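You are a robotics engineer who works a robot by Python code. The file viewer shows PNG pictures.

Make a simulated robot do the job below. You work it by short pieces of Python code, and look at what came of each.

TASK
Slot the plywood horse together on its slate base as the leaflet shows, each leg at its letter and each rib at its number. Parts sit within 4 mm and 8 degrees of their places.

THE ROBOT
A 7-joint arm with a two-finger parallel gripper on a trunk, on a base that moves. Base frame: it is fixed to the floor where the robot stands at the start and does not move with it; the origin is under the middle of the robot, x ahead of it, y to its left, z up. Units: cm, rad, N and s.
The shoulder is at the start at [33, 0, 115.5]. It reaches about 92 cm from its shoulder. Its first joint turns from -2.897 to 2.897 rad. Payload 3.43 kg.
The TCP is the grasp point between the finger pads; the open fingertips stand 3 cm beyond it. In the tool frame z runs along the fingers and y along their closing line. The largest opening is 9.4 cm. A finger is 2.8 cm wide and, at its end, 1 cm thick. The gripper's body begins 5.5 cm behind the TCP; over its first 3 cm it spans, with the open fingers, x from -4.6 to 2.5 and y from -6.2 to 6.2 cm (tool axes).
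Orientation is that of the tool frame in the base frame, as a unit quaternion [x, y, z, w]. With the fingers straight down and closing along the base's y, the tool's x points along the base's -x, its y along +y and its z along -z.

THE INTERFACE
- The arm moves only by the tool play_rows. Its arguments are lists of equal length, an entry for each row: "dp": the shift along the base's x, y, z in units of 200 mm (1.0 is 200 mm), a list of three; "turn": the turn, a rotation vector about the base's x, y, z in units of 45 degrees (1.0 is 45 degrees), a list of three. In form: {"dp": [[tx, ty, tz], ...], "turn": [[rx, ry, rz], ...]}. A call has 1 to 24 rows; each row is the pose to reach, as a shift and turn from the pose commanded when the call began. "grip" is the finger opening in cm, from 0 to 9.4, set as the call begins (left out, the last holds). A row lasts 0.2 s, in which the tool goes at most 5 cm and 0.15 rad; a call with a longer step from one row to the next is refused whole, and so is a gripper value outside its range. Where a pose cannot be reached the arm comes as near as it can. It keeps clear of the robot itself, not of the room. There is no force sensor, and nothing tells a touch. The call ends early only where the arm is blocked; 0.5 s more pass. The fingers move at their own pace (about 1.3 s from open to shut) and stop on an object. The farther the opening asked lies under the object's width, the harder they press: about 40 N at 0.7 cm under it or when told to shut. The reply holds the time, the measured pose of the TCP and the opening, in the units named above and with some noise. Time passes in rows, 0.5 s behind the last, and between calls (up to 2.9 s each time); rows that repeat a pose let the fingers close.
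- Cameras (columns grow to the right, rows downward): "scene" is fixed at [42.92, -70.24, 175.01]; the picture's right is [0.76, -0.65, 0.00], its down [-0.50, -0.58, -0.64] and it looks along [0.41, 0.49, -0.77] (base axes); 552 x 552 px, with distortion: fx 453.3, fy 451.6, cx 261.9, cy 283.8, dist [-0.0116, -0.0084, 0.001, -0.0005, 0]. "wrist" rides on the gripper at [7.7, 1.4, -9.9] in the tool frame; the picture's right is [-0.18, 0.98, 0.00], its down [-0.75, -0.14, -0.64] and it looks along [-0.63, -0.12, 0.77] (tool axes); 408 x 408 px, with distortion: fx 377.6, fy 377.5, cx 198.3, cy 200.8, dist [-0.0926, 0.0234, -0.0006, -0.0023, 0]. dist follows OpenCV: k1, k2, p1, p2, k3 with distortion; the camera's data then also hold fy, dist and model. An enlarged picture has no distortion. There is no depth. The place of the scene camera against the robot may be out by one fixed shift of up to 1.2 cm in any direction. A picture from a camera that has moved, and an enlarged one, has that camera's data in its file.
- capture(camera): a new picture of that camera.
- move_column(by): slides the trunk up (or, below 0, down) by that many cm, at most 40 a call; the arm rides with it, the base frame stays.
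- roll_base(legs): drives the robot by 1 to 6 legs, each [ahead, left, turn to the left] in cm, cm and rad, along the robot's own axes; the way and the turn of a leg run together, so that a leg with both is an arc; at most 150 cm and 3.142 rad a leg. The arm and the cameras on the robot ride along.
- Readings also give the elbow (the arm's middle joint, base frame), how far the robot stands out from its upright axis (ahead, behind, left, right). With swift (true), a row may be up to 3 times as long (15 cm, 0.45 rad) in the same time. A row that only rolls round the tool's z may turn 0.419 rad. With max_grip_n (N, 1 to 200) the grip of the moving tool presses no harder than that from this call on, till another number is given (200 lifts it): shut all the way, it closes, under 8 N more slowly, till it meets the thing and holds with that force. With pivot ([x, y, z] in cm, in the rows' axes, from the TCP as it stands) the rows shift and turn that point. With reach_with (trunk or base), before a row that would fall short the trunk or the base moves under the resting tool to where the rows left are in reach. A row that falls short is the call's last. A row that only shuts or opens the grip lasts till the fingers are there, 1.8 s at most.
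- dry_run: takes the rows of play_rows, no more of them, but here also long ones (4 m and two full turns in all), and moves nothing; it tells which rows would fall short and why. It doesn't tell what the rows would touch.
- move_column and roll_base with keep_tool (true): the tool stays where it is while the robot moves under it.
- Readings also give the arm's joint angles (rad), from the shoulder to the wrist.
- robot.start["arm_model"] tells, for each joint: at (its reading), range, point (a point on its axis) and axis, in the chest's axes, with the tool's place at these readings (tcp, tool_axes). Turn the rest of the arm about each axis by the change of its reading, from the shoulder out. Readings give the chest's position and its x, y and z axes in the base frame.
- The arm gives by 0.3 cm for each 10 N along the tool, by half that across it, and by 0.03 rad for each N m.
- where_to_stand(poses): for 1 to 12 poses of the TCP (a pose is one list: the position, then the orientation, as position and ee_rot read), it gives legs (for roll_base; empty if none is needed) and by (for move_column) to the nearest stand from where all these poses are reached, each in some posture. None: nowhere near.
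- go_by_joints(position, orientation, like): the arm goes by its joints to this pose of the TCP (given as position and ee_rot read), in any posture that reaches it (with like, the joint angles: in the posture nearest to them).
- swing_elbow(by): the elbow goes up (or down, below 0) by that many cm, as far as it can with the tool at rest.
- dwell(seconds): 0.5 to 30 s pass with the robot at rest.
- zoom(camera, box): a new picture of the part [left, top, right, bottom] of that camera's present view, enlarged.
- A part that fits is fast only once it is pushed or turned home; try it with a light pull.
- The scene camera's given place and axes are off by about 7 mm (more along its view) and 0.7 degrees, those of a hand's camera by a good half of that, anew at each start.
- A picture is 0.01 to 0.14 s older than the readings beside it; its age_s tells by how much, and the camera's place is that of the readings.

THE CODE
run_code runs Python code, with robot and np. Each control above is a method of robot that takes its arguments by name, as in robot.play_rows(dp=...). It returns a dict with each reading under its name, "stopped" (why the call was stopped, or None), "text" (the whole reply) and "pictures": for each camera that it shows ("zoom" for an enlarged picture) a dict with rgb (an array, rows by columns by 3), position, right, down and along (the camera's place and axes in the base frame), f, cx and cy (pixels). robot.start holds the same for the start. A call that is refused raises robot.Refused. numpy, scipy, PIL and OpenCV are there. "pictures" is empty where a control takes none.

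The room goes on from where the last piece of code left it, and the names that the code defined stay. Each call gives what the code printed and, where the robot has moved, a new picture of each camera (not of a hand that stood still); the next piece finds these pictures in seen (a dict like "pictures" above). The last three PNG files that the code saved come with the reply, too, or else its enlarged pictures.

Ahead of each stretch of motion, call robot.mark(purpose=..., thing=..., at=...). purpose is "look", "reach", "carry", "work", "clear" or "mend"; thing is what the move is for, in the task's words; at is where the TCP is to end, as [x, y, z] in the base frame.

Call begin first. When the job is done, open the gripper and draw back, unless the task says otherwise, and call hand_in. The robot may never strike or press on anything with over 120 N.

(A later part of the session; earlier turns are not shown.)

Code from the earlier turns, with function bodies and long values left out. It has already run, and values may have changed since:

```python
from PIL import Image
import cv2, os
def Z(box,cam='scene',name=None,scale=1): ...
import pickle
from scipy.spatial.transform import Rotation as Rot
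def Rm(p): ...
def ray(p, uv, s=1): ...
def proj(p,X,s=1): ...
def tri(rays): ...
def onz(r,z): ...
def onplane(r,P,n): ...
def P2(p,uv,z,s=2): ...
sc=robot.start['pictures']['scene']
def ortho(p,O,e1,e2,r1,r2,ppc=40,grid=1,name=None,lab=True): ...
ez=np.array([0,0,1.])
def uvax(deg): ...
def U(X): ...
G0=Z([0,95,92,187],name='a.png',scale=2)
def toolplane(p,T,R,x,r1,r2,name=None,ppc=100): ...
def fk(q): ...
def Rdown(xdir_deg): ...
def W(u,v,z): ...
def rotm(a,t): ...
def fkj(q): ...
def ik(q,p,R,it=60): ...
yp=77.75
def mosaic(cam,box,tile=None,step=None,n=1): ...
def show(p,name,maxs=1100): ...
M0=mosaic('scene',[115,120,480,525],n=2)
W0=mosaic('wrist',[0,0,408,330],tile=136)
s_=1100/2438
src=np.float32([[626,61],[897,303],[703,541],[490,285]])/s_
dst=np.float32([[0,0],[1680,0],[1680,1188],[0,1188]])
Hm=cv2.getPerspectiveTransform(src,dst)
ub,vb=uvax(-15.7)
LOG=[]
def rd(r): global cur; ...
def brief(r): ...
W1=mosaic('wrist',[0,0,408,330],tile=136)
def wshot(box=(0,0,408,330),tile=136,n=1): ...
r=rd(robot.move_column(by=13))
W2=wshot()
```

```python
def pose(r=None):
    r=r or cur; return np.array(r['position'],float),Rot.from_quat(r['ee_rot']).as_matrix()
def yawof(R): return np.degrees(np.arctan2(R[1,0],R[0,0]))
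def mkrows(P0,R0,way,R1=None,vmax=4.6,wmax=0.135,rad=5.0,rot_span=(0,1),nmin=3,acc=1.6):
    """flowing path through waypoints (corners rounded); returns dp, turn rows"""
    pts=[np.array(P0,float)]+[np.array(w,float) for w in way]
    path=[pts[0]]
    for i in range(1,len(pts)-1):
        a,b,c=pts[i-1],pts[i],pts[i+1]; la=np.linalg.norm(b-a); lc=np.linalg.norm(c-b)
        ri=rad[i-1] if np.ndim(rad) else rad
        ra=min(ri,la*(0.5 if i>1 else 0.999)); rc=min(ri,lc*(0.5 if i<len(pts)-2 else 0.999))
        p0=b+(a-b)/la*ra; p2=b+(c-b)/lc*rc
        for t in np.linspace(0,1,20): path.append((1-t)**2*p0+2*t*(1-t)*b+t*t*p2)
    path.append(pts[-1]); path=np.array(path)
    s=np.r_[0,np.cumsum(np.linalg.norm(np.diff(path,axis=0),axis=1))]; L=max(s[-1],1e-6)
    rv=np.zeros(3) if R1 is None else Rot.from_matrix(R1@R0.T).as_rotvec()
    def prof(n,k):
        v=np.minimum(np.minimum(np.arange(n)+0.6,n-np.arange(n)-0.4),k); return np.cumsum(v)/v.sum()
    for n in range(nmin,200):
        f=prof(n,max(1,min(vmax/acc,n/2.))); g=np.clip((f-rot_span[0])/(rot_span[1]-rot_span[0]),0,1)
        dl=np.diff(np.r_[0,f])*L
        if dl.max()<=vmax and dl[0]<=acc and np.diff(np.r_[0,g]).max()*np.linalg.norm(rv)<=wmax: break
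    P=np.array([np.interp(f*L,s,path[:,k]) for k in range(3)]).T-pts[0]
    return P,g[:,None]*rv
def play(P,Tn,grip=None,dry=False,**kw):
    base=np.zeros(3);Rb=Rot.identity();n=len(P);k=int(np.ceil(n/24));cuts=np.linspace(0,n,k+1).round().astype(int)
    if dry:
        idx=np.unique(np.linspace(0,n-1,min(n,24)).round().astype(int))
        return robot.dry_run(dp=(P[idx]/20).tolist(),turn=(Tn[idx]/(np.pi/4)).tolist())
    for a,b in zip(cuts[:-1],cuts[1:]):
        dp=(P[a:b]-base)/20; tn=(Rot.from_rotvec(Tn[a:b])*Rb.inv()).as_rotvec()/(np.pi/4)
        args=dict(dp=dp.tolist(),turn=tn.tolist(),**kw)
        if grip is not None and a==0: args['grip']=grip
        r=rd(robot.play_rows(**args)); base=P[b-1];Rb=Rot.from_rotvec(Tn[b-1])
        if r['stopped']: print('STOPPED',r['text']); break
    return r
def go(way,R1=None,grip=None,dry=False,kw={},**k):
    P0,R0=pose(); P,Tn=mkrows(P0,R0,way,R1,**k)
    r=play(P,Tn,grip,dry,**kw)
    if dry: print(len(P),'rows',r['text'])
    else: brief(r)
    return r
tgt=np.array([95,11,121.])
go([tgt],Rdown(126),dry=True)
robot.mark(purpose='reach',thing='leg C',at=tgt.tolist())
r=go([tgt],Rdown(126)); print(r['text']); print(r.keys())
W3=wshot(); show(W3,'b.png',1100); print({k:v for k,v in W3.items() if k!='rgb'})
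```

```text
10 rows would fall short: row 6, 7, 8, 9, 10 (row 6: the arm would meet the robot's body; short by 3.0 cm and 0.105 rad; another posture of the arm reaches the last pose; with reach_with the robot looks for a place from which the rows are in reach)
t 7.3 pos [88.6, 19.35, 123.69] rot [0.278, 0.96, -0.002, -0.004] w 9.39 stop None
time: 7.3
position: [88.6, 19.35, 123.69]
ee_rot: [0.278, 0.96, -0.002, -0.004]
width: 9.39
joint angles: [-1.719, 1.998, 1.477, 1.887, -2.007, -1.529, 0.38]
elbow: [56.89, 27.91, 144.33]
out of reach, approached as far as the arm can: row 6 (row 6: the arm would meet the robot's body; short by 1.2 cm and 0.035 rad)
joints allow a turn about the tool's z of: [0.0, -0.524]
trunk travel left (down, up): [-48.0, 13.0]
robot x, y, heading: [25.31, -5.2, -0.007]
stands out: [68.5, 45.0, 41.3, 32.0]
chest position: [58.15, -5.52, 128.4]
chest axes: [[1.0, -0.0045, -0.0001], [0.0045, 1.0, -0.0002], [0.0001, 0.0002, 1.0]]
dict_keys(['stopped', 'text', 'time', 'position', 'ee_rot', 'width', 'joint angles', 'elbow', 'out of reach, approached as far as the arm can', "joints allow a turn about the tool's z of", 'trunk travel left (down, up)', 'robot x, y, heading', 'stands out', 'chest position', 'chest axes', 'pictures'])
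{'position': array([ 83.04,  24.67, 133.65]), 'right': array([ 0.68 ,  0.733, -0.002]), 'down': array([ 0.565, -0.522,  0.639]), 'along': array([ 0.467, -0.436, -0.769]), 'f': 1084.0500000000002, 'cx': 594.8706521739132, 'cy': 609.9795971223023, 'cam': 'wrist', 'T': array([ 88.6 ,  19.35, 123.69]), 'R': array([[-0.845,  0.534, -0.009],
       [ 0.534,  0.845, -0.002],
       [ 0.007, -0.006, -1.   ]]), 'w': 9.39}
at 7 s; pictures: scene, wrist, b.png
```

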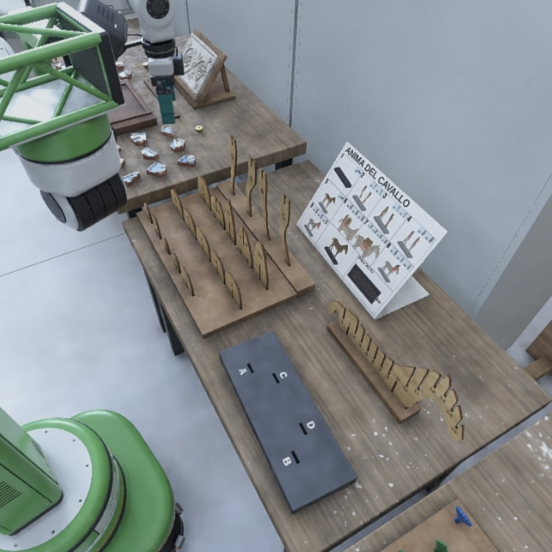

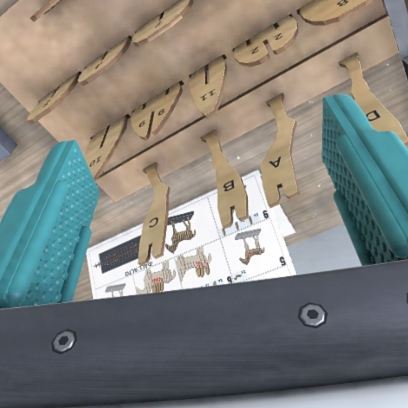

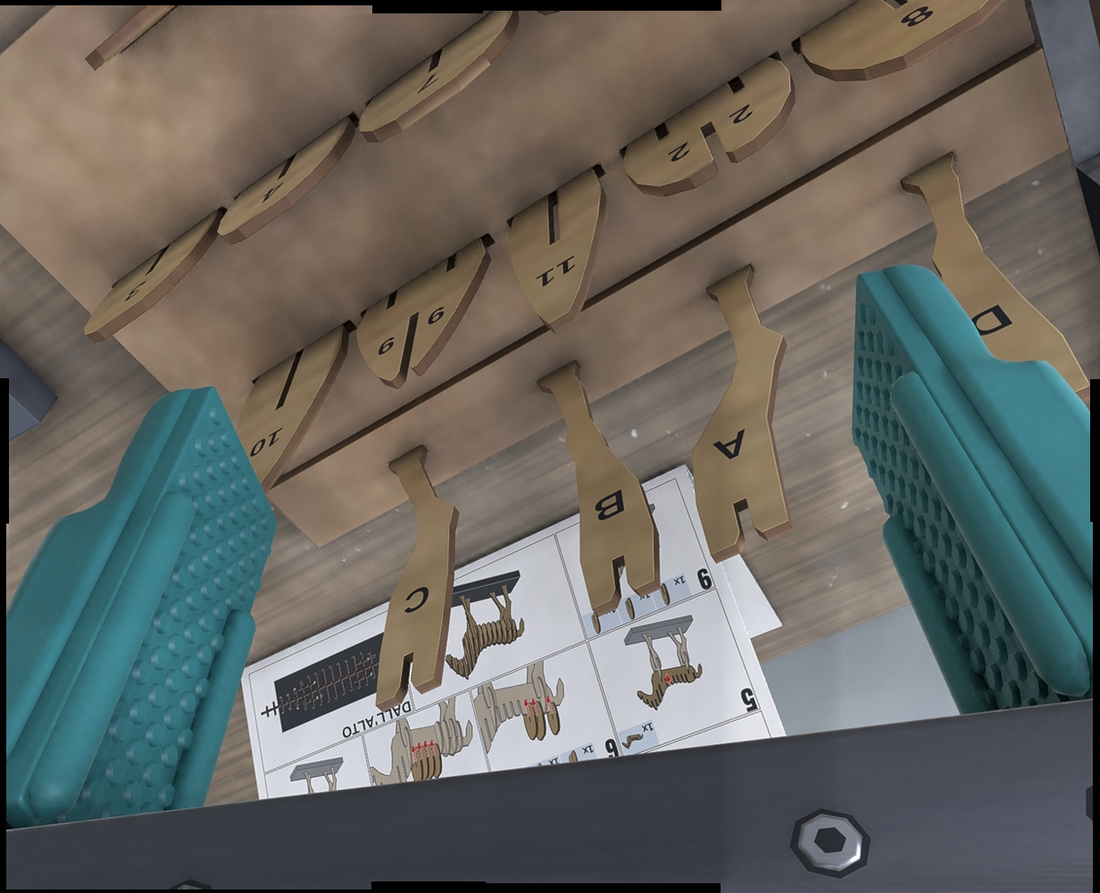

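```python
S3=Z([120,40,212,132]); S3['T'],S3['R']=pose()
tgt=W(105.5,18,112)
r=go([tgt],Rdown(yp),dry=True); print(r.keys())
go([np.array([95,11,116.]),tgt],Rdown(yp),dry=True);
go([np.array([93,15,114.]),tgt],Rdown(yp),dry=True);
Image.fromarray(S3['rgb']).resize((1104,1104),Image.LANCZOS).save('a.png')
```

```text
12 rows would fall short: row 1, 2, 3, 4, 5, 6, 7, 8, 9, 10, 11, 12 (row 1: the arm would meet the robot's body; short by 0.7 cm and 0.035 rad; another posture of the arm reaches the last pose; with reach_with the robot looks for a place from which the rows are in reach)
dict_keys(['stopped', 'text', 'would fall short', 'pictures'])
12 rows would fall short: row 1, 2, 3, 4, 5, 6, 7, 8, 9, 10, 11, 12 (row 1: the arm would meet the robot's body; short by 0.7 cm and 0.035 rad; another posture of the arm reaches the last pose; with reach_with the robot looks for a place from which the rows are in reach)
12 rows would fall short: row 1, 2, 3, 4, 5, 6, 7, 8, 9, 10, 11, 12 (row 1: the arm would meet the robot's body; short by 0.8 cm and 0.035 rad; another posture of the arm reaches the last pose; with reach_with the robot looks for a place from which the rows are in reach)
at 7 s; pictures: scene, wrist, a.png
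```

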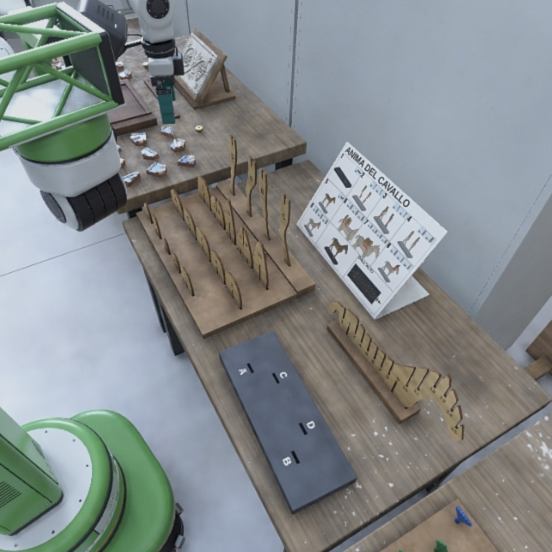

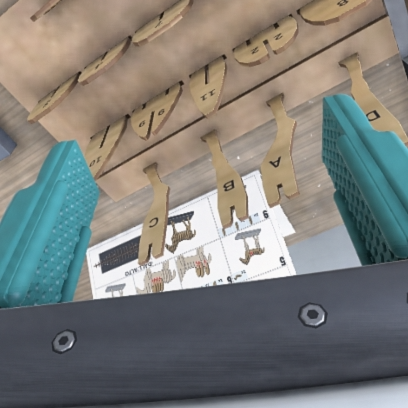

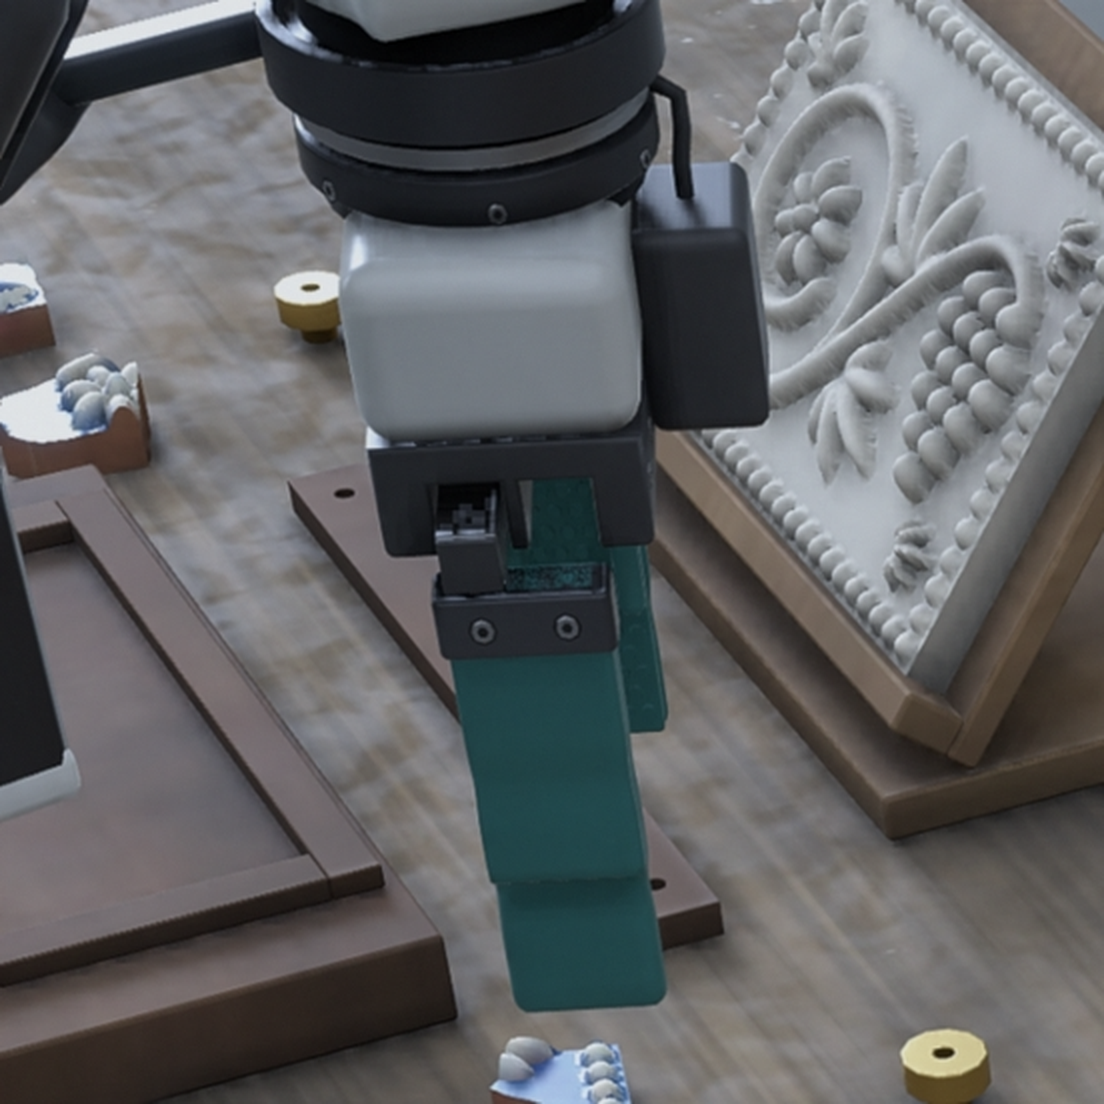

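```python
Z([0,0,210,210],name='a.png',scale=2)
def dr(dps,tns):
    r=robot.dry_run(dp=(np.array(dps,float)/20).tolist(),turn=(np.array(tns,float)/45).tolist()); return r['text']
for name,dp,tn in [('down',[0,0,-3],[0,0,0]),('down10',[0,0,-10],[0,0,0]),('fwd',[3,0,0],[0,0,0]),('right',[0,-3,0],[0,0,0]),('left',[0,3,0],[0,0,0]),('cw',[0,0,0],[0,0,-8]),('ccw',[0,0,0],[0,0,8]),('ccw30',[0,0,0],[0,0,30]),('ccw60',[0,0,0],[0,0,60]),('ccw110',[0,0,0],[0,0,110])]:
    print(name,dr([dp],[tn]))
```

```text
down would fall short: row 1 (row 1: the arm would meet the robot's body; short by 1.8 cm and 0.0 rad; another posture of the arm reaches the last pose; with reach_with the robot looks for a place from which the rows are in reach)
down10 would fall short: row 1 (row 1: the arm would meet the robot's body; short by 8.8 cm and 0.0 rad; another posture of the arm reaches the last pose; with reach_with the robot looks for a place from which the rows are in reach)
fwd would fall short: row 1 (row 1: the arm would meet the robot's body; short by 3.0 cm and 0.0 rad; another posture of the arm reaches the last pose; with reach_with the robot looks for a place from which the rows are in reach)
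right would fall short: row 1 (row 1: the arm would meet the robot's body; short by 3.0 cm and 0.0 rad; the last pose is in reach with the trunk moved by -5.0 cm; with reach_with the robot looks for a place from which the rows are in reach)
left every row is in reach
cw every row is in reach
ccw every row is in reach
ccw30 every row is in reach
ccw60 every row is in reach
ccw110 every row is in reach
at 7 s; pictures: scene, wrist, a.png
```

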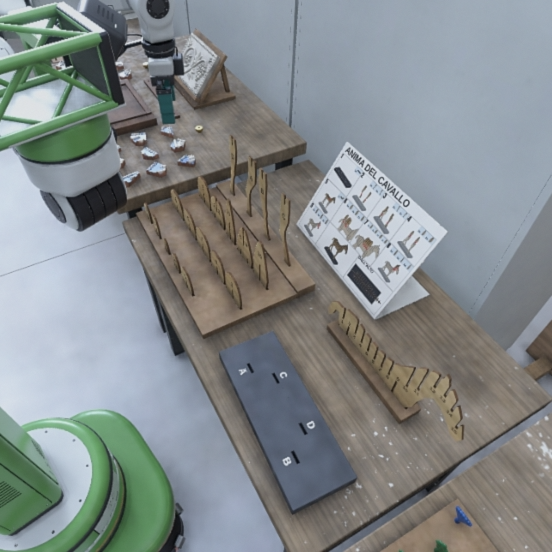

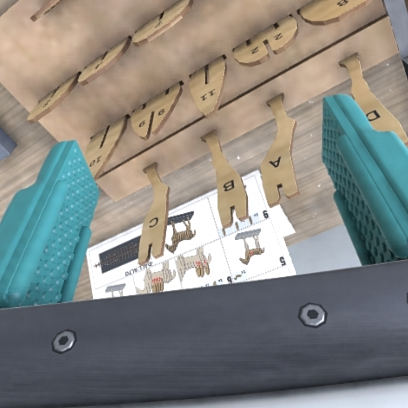

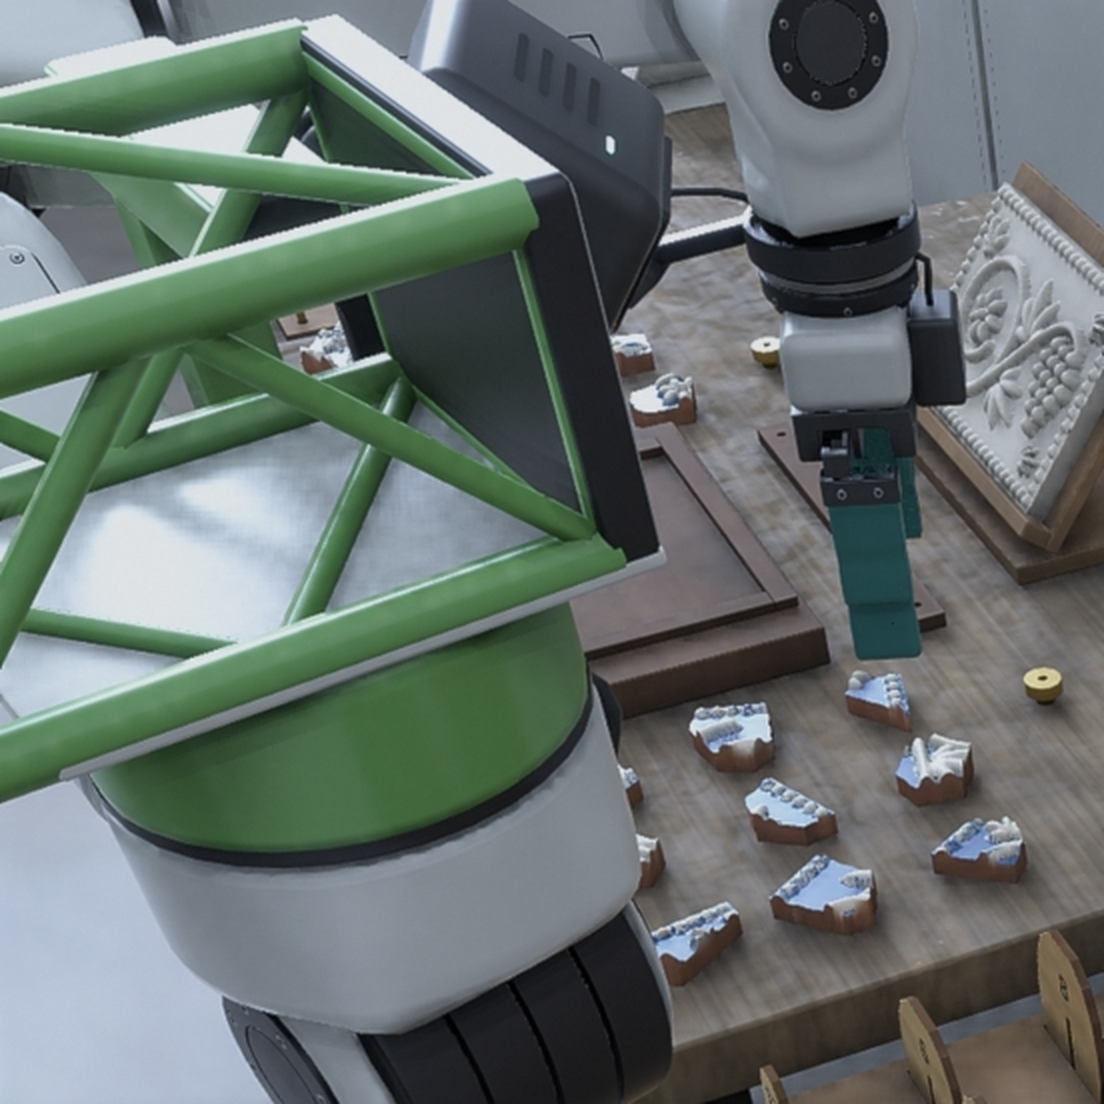

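```python
def chest(r=None):
    r=r or cur; return np.array(r['chest position']),np.array(r['chest axes']).T
Cp,Cr=chest(); print(Cr)
Cr=Rot.from_euler('z',-0.0047).as_matrix()
qa=np.array(LOG[1]['joint angles']); qb=np.array(cur['joint angles'])
pa,Ra,_,_=fkj(qa); pb,Rb_,J,P=fkj(qb)
print(Cp+Cr@pb,cur['position'],Cp+Cr@P[3],cur['elbow'])
q=qa.copy()
for t in np.linspace(0,1,40)[1:]:
    p=pa+(pb-pa)*t; R=Rot.from_rotvec(Rot.from_matrix(Rb_@Ra.T).as_rotvec()*t).as_matrix()@Ra
    for _ in range(3):
        pc,Rc,J_,_P=fkj(q); e=np.r_[(p-pc)/30,Rot.from_matrix(R@Rc.T).as_rotvec()]; q=q+np.linalg.pinv(J_)@e
print('min norm',q,'real',qb)
n=np.linalg.svd(J)[2][-1]; print('null',n)
```

```text
[[ 1.     0.004  0.   ]
 [-0.004  1.     0.   ]
 [-0.    -0.     1.   ]]
[ 88.733  19.271 123.635] [88.6, 19.35, 123.69] [ 57.024  28.27  144.116] [56.89, 27.91, 144.33]
min norm [-1.598  1.623  1.172  1.87  -1.75  -1.939  0.242] real [-1.719  1.998  1.477  1.887 -2.007 -1.529  0.38 ]
null [-0.107  0.54   0.418  0.036 -0.387  0.548  0.267]
at 7 s; pictures: none, as the robot has not moved
```

```python
def drs(dps,tns):
    t=dr(dps,tns); return t.replace('; with reach_with the robot looks for a place from which the rows are in reach','').replace('would fall short','SHORT')
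for name,dp,tn in [('up',[[0,0,3]],[[0,0,0]]),('back',[[-3,0,0]],[[0,0,0]]),('cw20',[[0,0,0]],[[0,0,-20]]),('cw60',[[0,0,0]],[[0,0,-60]]),
  ('cw8+down',[[0,0,-3]],[[0,0,-8]]),('ccw8+down',[[0,0,-3]],[[0,0,8]]),('ccw8+right',[[0,-3,0]],[[0,0,8]]),('ccw8+fwd',[[3,0,0]],[[0,0,8]]),('ccw30+right',[[0,-10,0]],[[0,0,30]]),('ccw30+fwd',[[10,0,0]],[[0,0,30]]),('ccw30+down',[[0,0,-10]],[[0,0,30]]),
  ('to C ccw',[[18.3,-24,-11.7]],[[0,0,110]]),('ccw then C',[[0,0,0],[18.3,-24,-11.7]],[[0,0,60],[0,0,110]]),('left down',[[0,5,-12]],[[0,0,0]]),('left,down,C',[[0,5,-12],[18.3,-24,-11.7]],[[0,0,0],[0,0,-70]])]:
    print(name,drs(dp,tn))
Pw=Cp+P@Cr.T; print(Pw); 
```

```text
up every row is in reach
back every row is in reach
cw20 every row is in reach
cw60 every row is in reach
cw8+down SHORT: row 1 (row 1: the arm would meet the robot's body; short by 1.0 cm and 0.052 rad; another posture of the arm reaches the last pose)
ccw8+down SHORT: row 1 (row 1: the arm would meet the robot's body; short by 1.6 cm and 0.07 rad; another posture of the arm reaches the last pose)
ccw8+right SHORT: row 1 (row 1: the arm would meet the robot's body; short by 3.0 cm and 0.14 rad; the last pose is in reach with the trunk moved by -5.0 cm)
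ccw8+fwd SHORT: row 1 (row 1: the arm would meet the robot's body; short by 3.0 cm and 0.14 rad; another posture of the arm reaches the last pose)
ccw30+right SHORT: row 1 (row 1: the arm would meet the robot's body; short by 10.0 cm and 0.506 rad; another posture of the arm reaches the last pose)
ccw30+fwd SHORT: row 1 (row 1: the arm would meet the robot's body; short by 10.0 cm and 0.506 rad; another posture of the arm reaches the last pose)
ccw30+down SHORT: row 1 (row 1: the arm would meet the robot's body; short by 8.6 cm and 0.436 rad; another posture of the arm reaches the last pose)
to C ccw SHORT: row 1 (row 1: the arm would meet the robot's body; short by 32.4 cm and 1.92 rad; another posture of the arm reaches the last pose)
ccw then C SHORT: row 2 (row 2: the arm would meet the robot's body; short by 32.3 cm and 0.873 rad; another posture of the arm reaches the last pose)
left down every row is in reach
left,down,C SHORT: row 2 (row 2: the arm would meet the robot's body; short by 33.9 cm and 1.204 rad; another posture of the arm reaches the last pose)
[[ 58.14   -5.54  138.43 ]
 [ 58.14   -5.54  128.43 ]
 [ 56.685   4.486 133.041]
 [ 57.024  28.27  144.116]
 [ 68.055  29.695 145.192]
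 [ 88.86   19.29  144.134]
 [ 88.815  19.281 137.135]]
at 7 s; pictures: scene, wrist
```

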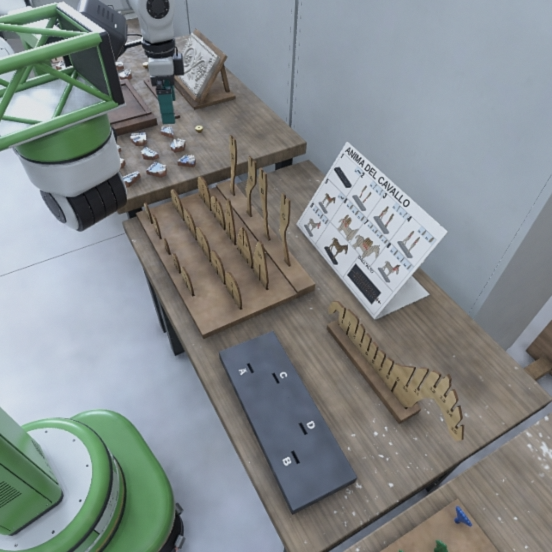

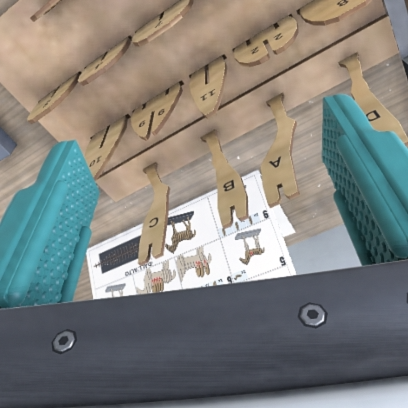

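```python
for h in [-10,0,6,12,18,24,30,40,50]:
    print(h,drs([[-2,8,0],[-2,8,-h],[18.3,-24,-h]],[[0,0,0],[0,0,0],[0,0,-70]]))
print(robot.where_to_stand(poses=[list(W(105.5,18,101))+list(Rot.from_matrix(Rdown(yp)).as_quat()),list(W(105.4,49,101))+list(Rot.from_matrix(Rdown(yp)).as_quat()),list(W(80,-47,124))+list(Rot.from_matrix(Rdown(yp+86)).as_quat()),list(W(82,-12,101))+list(Rot.from_matrix(Rdown(yp)).as_quat())])['text'])
Z([0,0,110,110],name='a.png',scale=2);
```

```text
-10 SHORT: row 3 (row 3: the arm would meet the robot's body; short by 33.7 cm and 1.082 rad; another posture of the arm reaches the last pose)
0 SHORT: row 3 (row 3: the arm would meet the robot's body; short by 33.5 cm and 1.065 rad; another posture of the arm reaches the last pose)
6 SHORT: row 3 (row 3: the arm would meet the robot's body; short by 33.4 cm and 1.065 rad; another posture of the arm reaches the last pose)
12 every row is in reach
18 SHORT: row 3 (row 3: the arm would meet the robot's body; short by 33.6 cm and 1.082 rad; another posture of the arm reaches the last pose)
24 every row is in reach
30 every row is in reach
40 every row is in reach
50 every row is in reach
legs: [[7.5, 0.0, 0.0]]
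by: 0.0
at 7 s; pictures: scene, wrist, a.png
```

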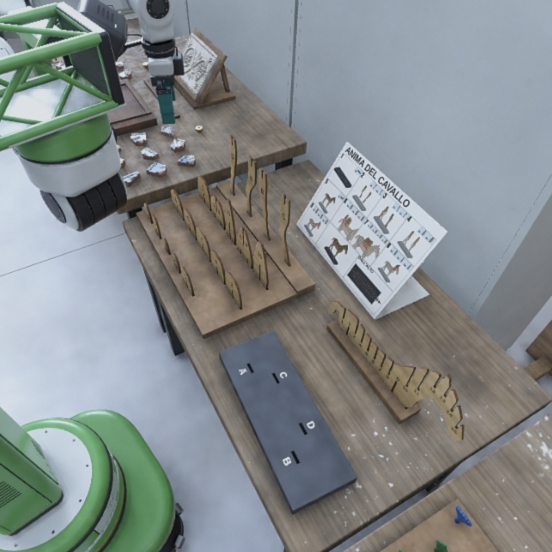

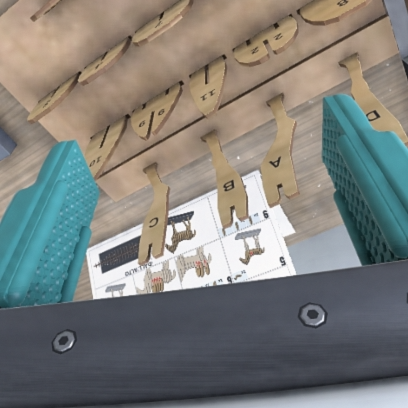

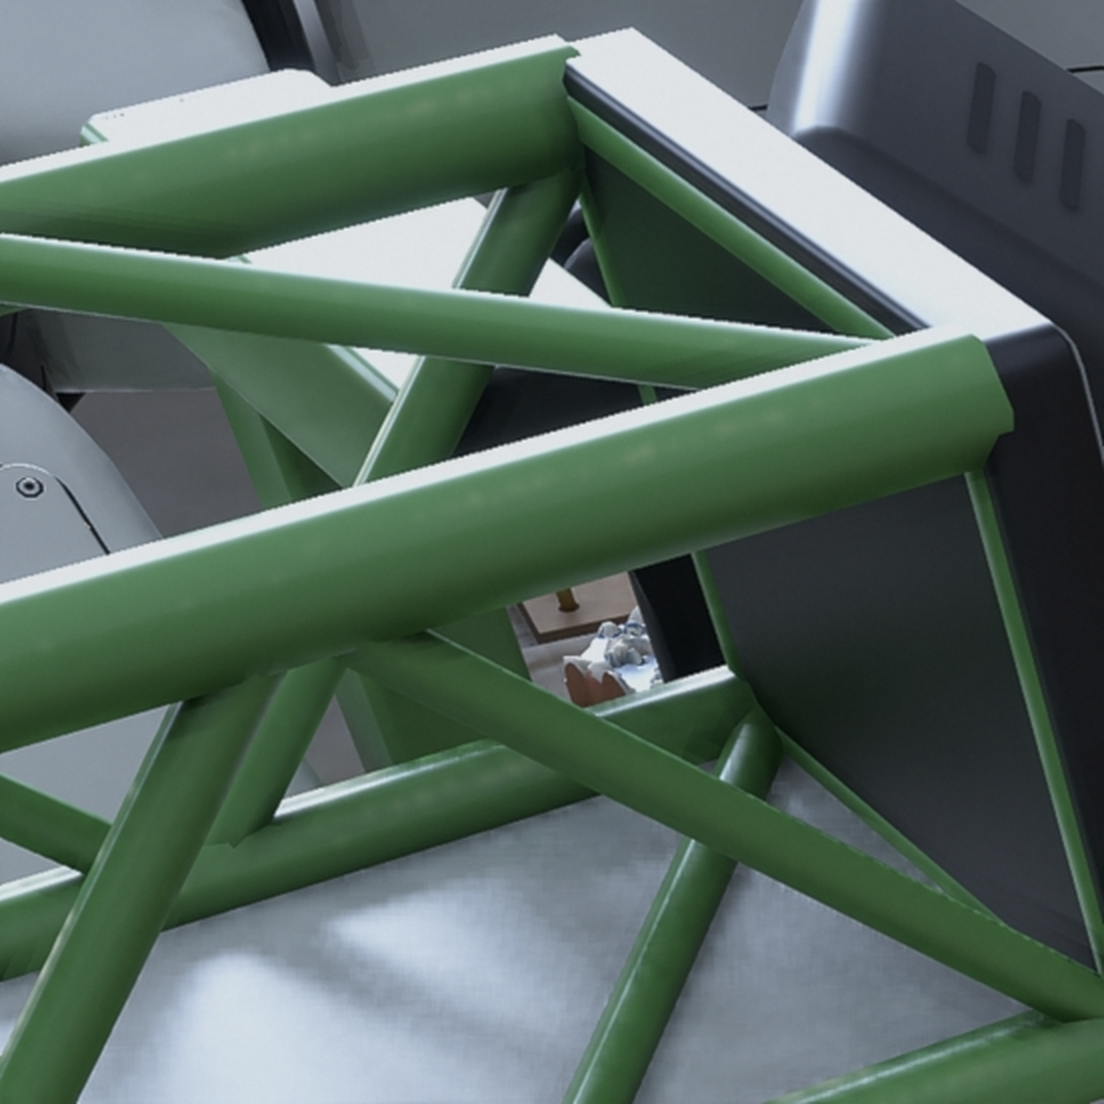

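```python
print(sorted(os.listdir('.'))[:12], [f for f in sorted(os.listdir('.')) if 'scene' in f])
fs=[f for f in sorted(os.listdir('.')) if 'scene' in f and f.endswith('.png')]
ims=[Image.open(f).crop((0,0,200,240)).resize((700,840),Image.LANCZOS) for f in fs[1:3]]
I=Image.new('RGB',(1400,840)); I.paste(ims[0],(0,0)); I.paste(ims[1],(700,0)); I.save('a.png')
```

```text
['.link', '.mark', '.new', '.shown', 'a.png', 'b.png', 'c.png', 'now.json', 'pics', 'printed.txt', 'start.pkl'] []
Traceback (most recent call last):
  File "code23", line 5, in <module>
    I=Image.new('RGB',(1400,840)); I.paste(ims[0],(0,0)); I.paste(ims[1],(700,0)); I.save('a.png')
                                           ~~~^^^
IndexError: list index out of range
at 7 s; pictures: none, as the robot has not moved
```

```python
fs=[f for f in sorted(os.listdir('pics')) if 'scene' in f]; print(fs)
fs=[f for f in fs if f.endswith('.png')]
ims=[Image.open('pics/'+f).crop((0,0,200,240)).resize((700,840),Image.LANCZOS) for f in fs[1:3]]
I=Image.new('RGB',(1400,840)); I.paste(ims[0],(0,0)); I.paste(ims[1],(700,0)); I.save('a.png')
```

```text
['000_scene.json', '000_scene.png', '001_scene.json', '001_scene.png', '104_scene.json', '104_scene.png', '118_scene.json', '118_scene.png', '133_scene.json', '133_scene.png', '138_scene.json', '138_scene.png', '150_scene.json', '150_scene.png', '166_scene.json', '166_scene.png', '178_scene.json', '178_scene.png']
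at 7 s; pictures: a.png
```

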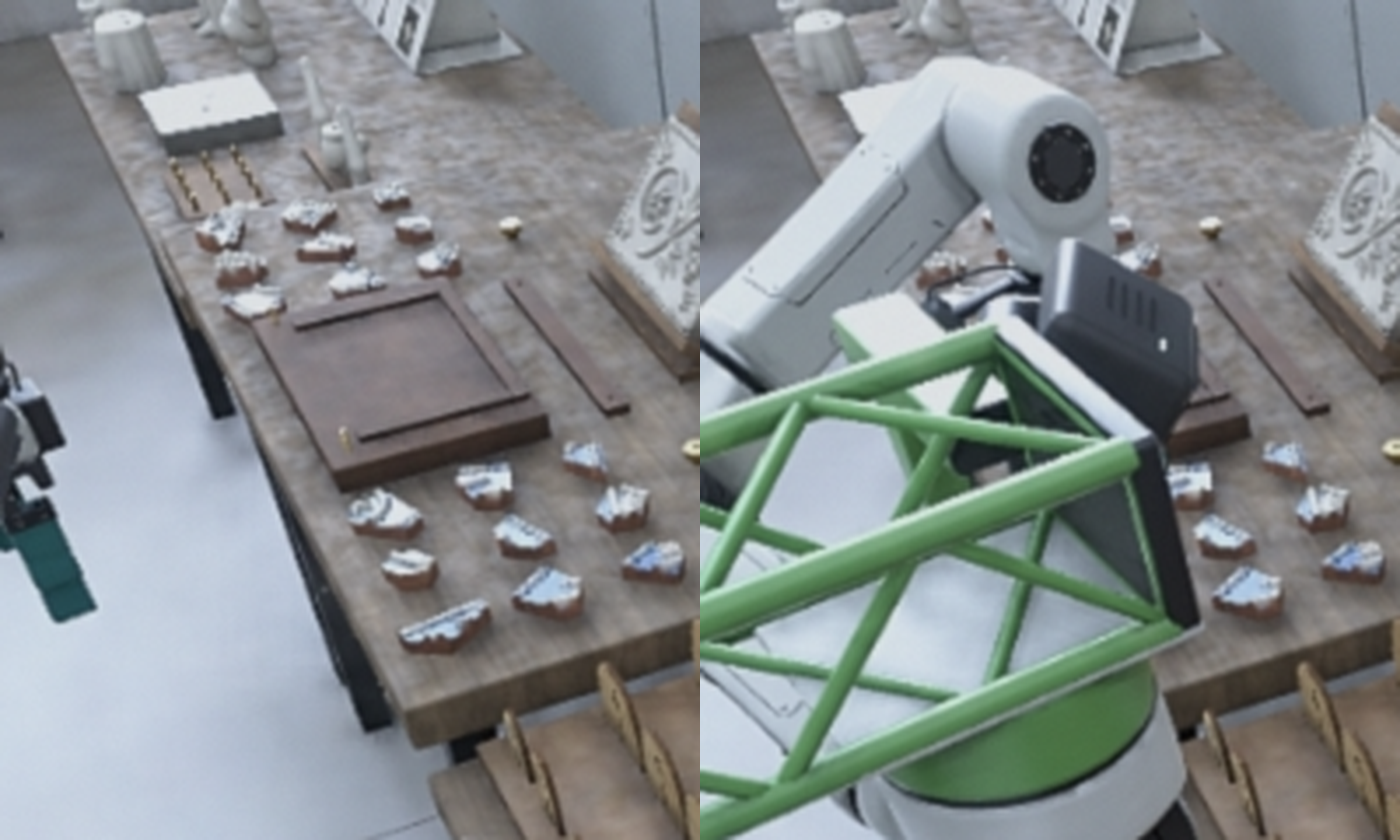

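```python
def tr2(uv1,uv2):
    o1,d1=ray(sc,((uv1[0]-700)/3.5,uv1[1]/3.5)); o2,d2=ray(sc,uv2)
    X,e=tri([(o1+ez*13,d1),(o2,d2)]); return X-Cp,e
k=210/1104
print('led',tr2((1163,345),(610*k,145*k)))
print('truss tip',tr2((1197,625),(663*k,556*k)))
print('truss top',tr2((1150,437),(570*k,177*k)))
print('bracket',tr2((838,316),(50*k,68*k)))
print('head low',tr2((1190,395),(662*k,235*k)))
```

```text
led (array([20.086, 15.33 , 15.228]), [0.0023448297278530978, 0.0023448297278586597])
truss tip (array([ 9.925, -4.629, 12.637]), [0.14988901770402005, 0.14988901770403756])
truss top (array([ 9.836, -4.788, 22.703]), [0.1447221828423643, 0.14472218284237393])
bracket (array([ 5.593, 21.719, 19.335]), [0.0185055282039248, 0.018505528203947953])
head low (array([20.501, 13.98 , 12.653]), [0.08284489191210087, 0.082844891912092])
at 7 s; pictures: none, as the robot has not moved
```

```python
robot.mark(purpose='mend',thing='leg C',at=cur['position'])
r=rd(robot.move_column(by=12,keep_tool=True)); print(r['text'])
tgt=W(105.5,18,112)
go([tgt],Rdown(yp),dry=True);
```

```text
time: 7.8
position: [88.59, 19.34, 123.69]
ee_rot: [0.277, 0.961, -0.002, -0.003]
width: 9.39
joint angles: [-1.721, 1.998, 1.477, 1.887, -2.007, -1.529, 0.38]
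elbow: [57.19, 28.25, 144.17]
out of reach, approached as far as the arm can: row 1
trunk travel left (down, up): [-48.0, 13.0]
robot x, y, heading: [25.32, -5.21, -0.007]
stands out: [68.4, 45.0, 41.4, 32.0]
chest position: [58.16, -5.54, 128.4]
chest axes: [[1.0, -0.0048, -0.0001], [0.0048, 1.0, -0.0001], [0.0001, 0.0001, 1.0]]
12 rows would fall short: row 1, 2, 3, 4, 5, 6, 7, 8, 9, 10, 11, 12 (row 1: the arm would meet the robot's body; short by 0.7 cm and 0.035 rad; another posture of the arm reaches the last pose; with reach_with the robot looks for a place from which the rows are in reach)
at 8 s; pictures: scene, wrist
```

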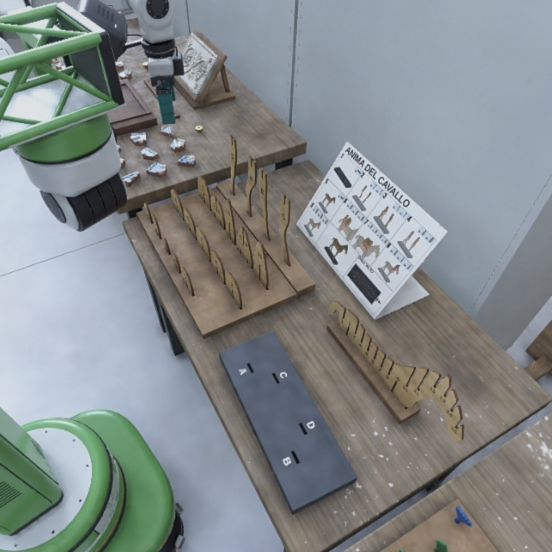

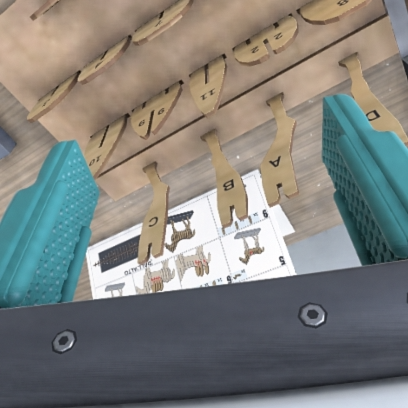

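```python
def ok(way,R1=None,**k):
    P0,R0=pose(); P,Tn=mkrows(P0,R0,way,R1,**k); t=play(P,Tn,dry=True)['text']
    if 'every row is in reach' not in t: print('DRY:',t); return False
    return True
def sgo(way,R1=None,grip=None,kw={},**k):
    if not ok(way,R1,**k): raise RuntimeError('dry run failed')
    r=go(way,R1,grip,kw=kw,**k)
    if 'out of reach' in r['text'] or r['stopped']: print(r['text'])
    return r
P0,R0=pose(); t1=P0+[-1,8,-11]
robot.mark(purpose='mend',thing='leg C',at=t1.tolist())
r=sgo([t1],Rdown(128)); print(r['joint angles'],r['elbow'])
r=rd(robot.move_column(by=12,keep_tool=True)); print(r['text'])
go([tgt],Rdown(yp),dry=True);
```

```text
t 10.0 pos [87.86, 27.2, 112.71] rot [0.437, 0.899, 0.0, 0.004] w 9.39 stop None
[-1.765, 1.735, 1.587, 1.799, -1.73, -1.511, 0.871] [54.79, 31.05, 134.34]
time: 12.4
position: [87.7, 27.34, 112.81]
ee_rot: [0.437, 0.899, 0.0, 0.004]
width: 9.39
joint angles: [-1.742, 1.581, 1.772, 1.787, -1.541, -1.363, 0.853]
elbow: [55.58, 31.71, 139.84]
trunk travel left (down, up): [-60.0, 1.0]
robot x, y, heading: [25.31, -5.21, -0.007]
stands out: [68.3, 45.0, 45.8, 32.0]
chest position: [58.21, -5.46, 140.13]
chest axes: [[1.0, -0.0047, -0.0001], [0.0047, 1.0, -0.0002], [0.0001, 0.0002, 1.0]]
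11 rows every row is in reach
at 12 s; pictures: scene, wrist
```

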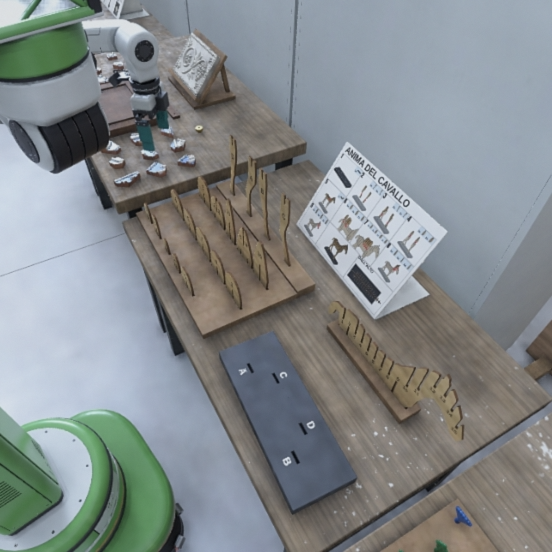

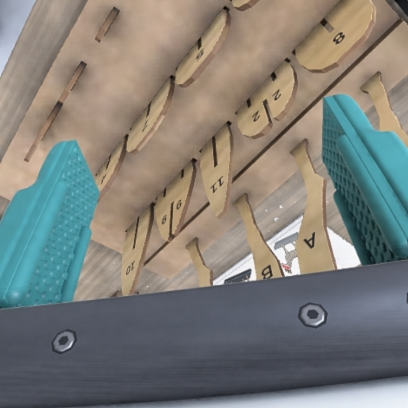

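```python
W4=wshot(); S4=Z([110,85,202,177]); S4['T'],S4['R']=pose()
tgt=W(105.5,19,112)
robot.mark(purpose='reach',thing='leg C',at=tgt.tolist())
r=sgo([tgt],Rdown(yp)); print(tgt,r['joint angles'],r['elbow'],r['chest position'])
W5=wshot(); show(W5,'b.png',1100); print({k:v for k,v in W5.items() if k!='rgb'})
```

```text
t 15.1 pos [107.29, -3.83, 112.05] rot [0.779, 0.628, 0.001, 0.002] w 9.39 stop None
[107.129  -3.817 112.   ] [-0.878, 1.393, 1.59, 1.597, -1.389, -1.553, 1.058] [84.47, 19.96, 134.02] [58.2, -5.51, 140.43]
{'position': array([110.17,   3.4 , 122.1 ]), 'right': array([ 0.921, -0.39 ,  0.002]), 'down': array([-0.3  , -0.706,  0.642]), 'along': array([-0.248, -0.592, -0.767]), 'f': 1084.0500000000002, 'cx': 594.8706521739132, 'cy': 609.9795971223023, 'cam': 'wrist', 'T': array([107.29,  -3.83, 112.05]), 'R': array([[ 0.212,  0.977,  0.004],
       [ 0.977, -0.212, -0.002],
       [-0.001,  0.004, -1.   ]]), 'w': 9.39}
at 15 s; pictures: scene, wrist, b.png
```

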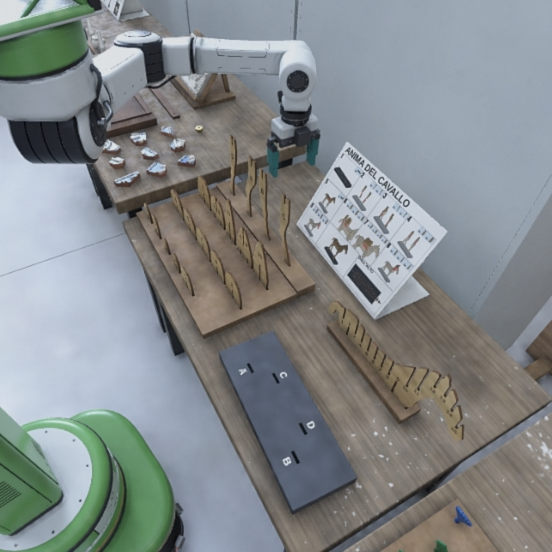

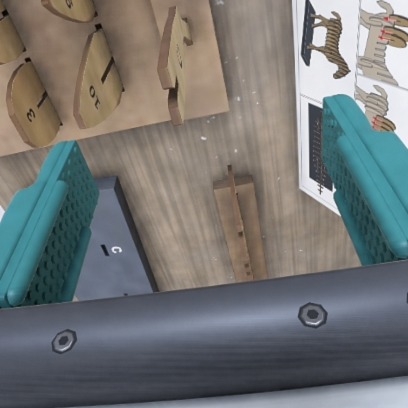

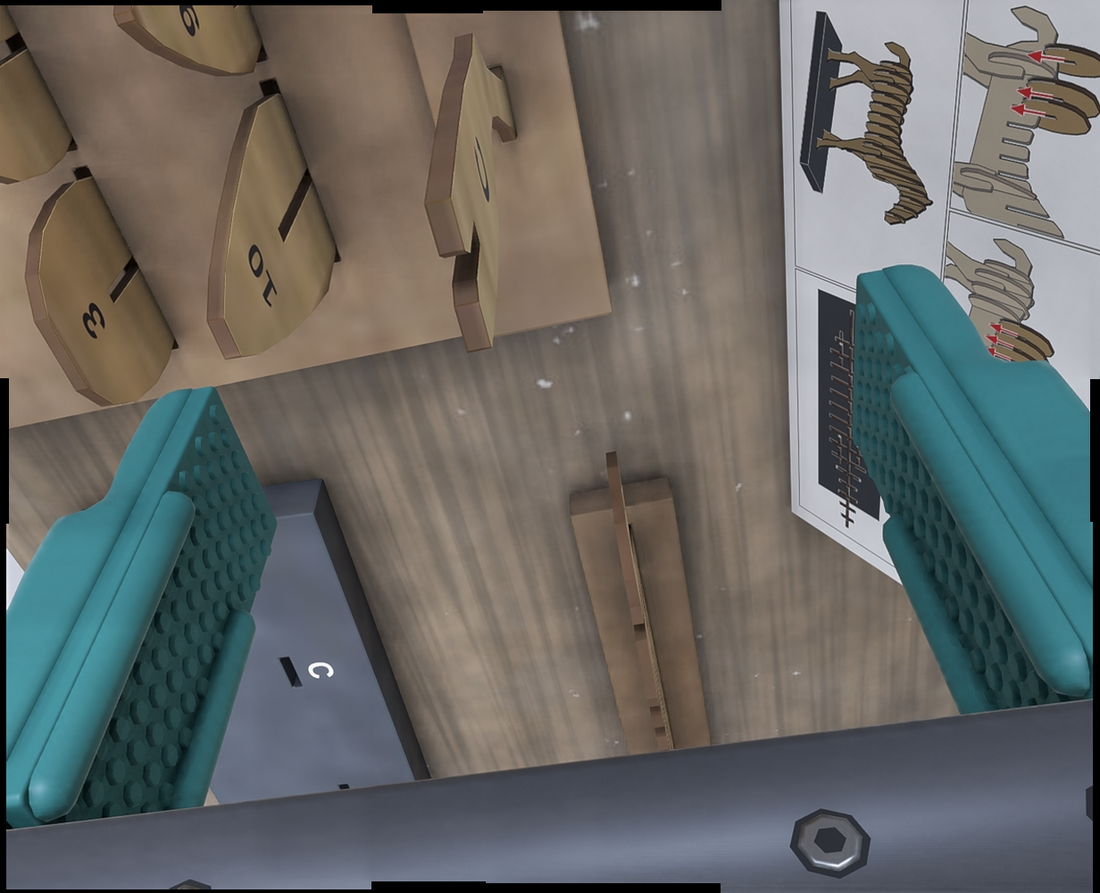

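```python
S5=mosaic('scene',[255,95,335,187]); S5['T'],S5['R']=pose()
WS=[W0,W1,W2,W3,W4,W5]
pickle.dump((M0,WS,S3,S4,S5,G0),open('cal.pkl','wb'))
Rs=[];ts=[]
for w in WS:
    t=w['R'].T@(w['position']-w['T']); Rc=w['R'].T@Rm(w).T; Rs.append(Rc); ts.append(t)
Rmean=Rot.from_matrix(Rs).mean()
for t,Rc in zip(ts,Rs): print(t,(Rot.from_matrix(Rc)*Rmean.inv()).as_rotvec()*1000)
print(Rmean.as_matrix().T, np.mean(ts,0))
print(open('now.json').read()[:600])
show(S5,'a.png')
```

```text
[ 7.81  1.48 -9.97] [ 1.193  1.535 -0.804]
[  7.766   1.429 -10.04 ] [ 0.502  0.686 -0.886]
[ 7.766  1.379 -9.96 ] [-0.326 -0.116  2.287]
[ 7.608  1.465 -9.919] [-3.988 -2.248 -1.204]
[ 7.55   1.341 -9.9  ] [-0.084 -0.664 -0.458]
[  7.667   1.324 -10.052] [2.703 0.807 1.064]
[[-0.184  0.983 -0.001]
 [-0.754 -0.142 -0.642]
 [-0.631 -0.118  0.767]] [ 7.694  1.403 -9.973]
{"scene": "pics/214_scene", "wrist": "pics/214_wrist"}
at 15 s; pictures: a.png
```

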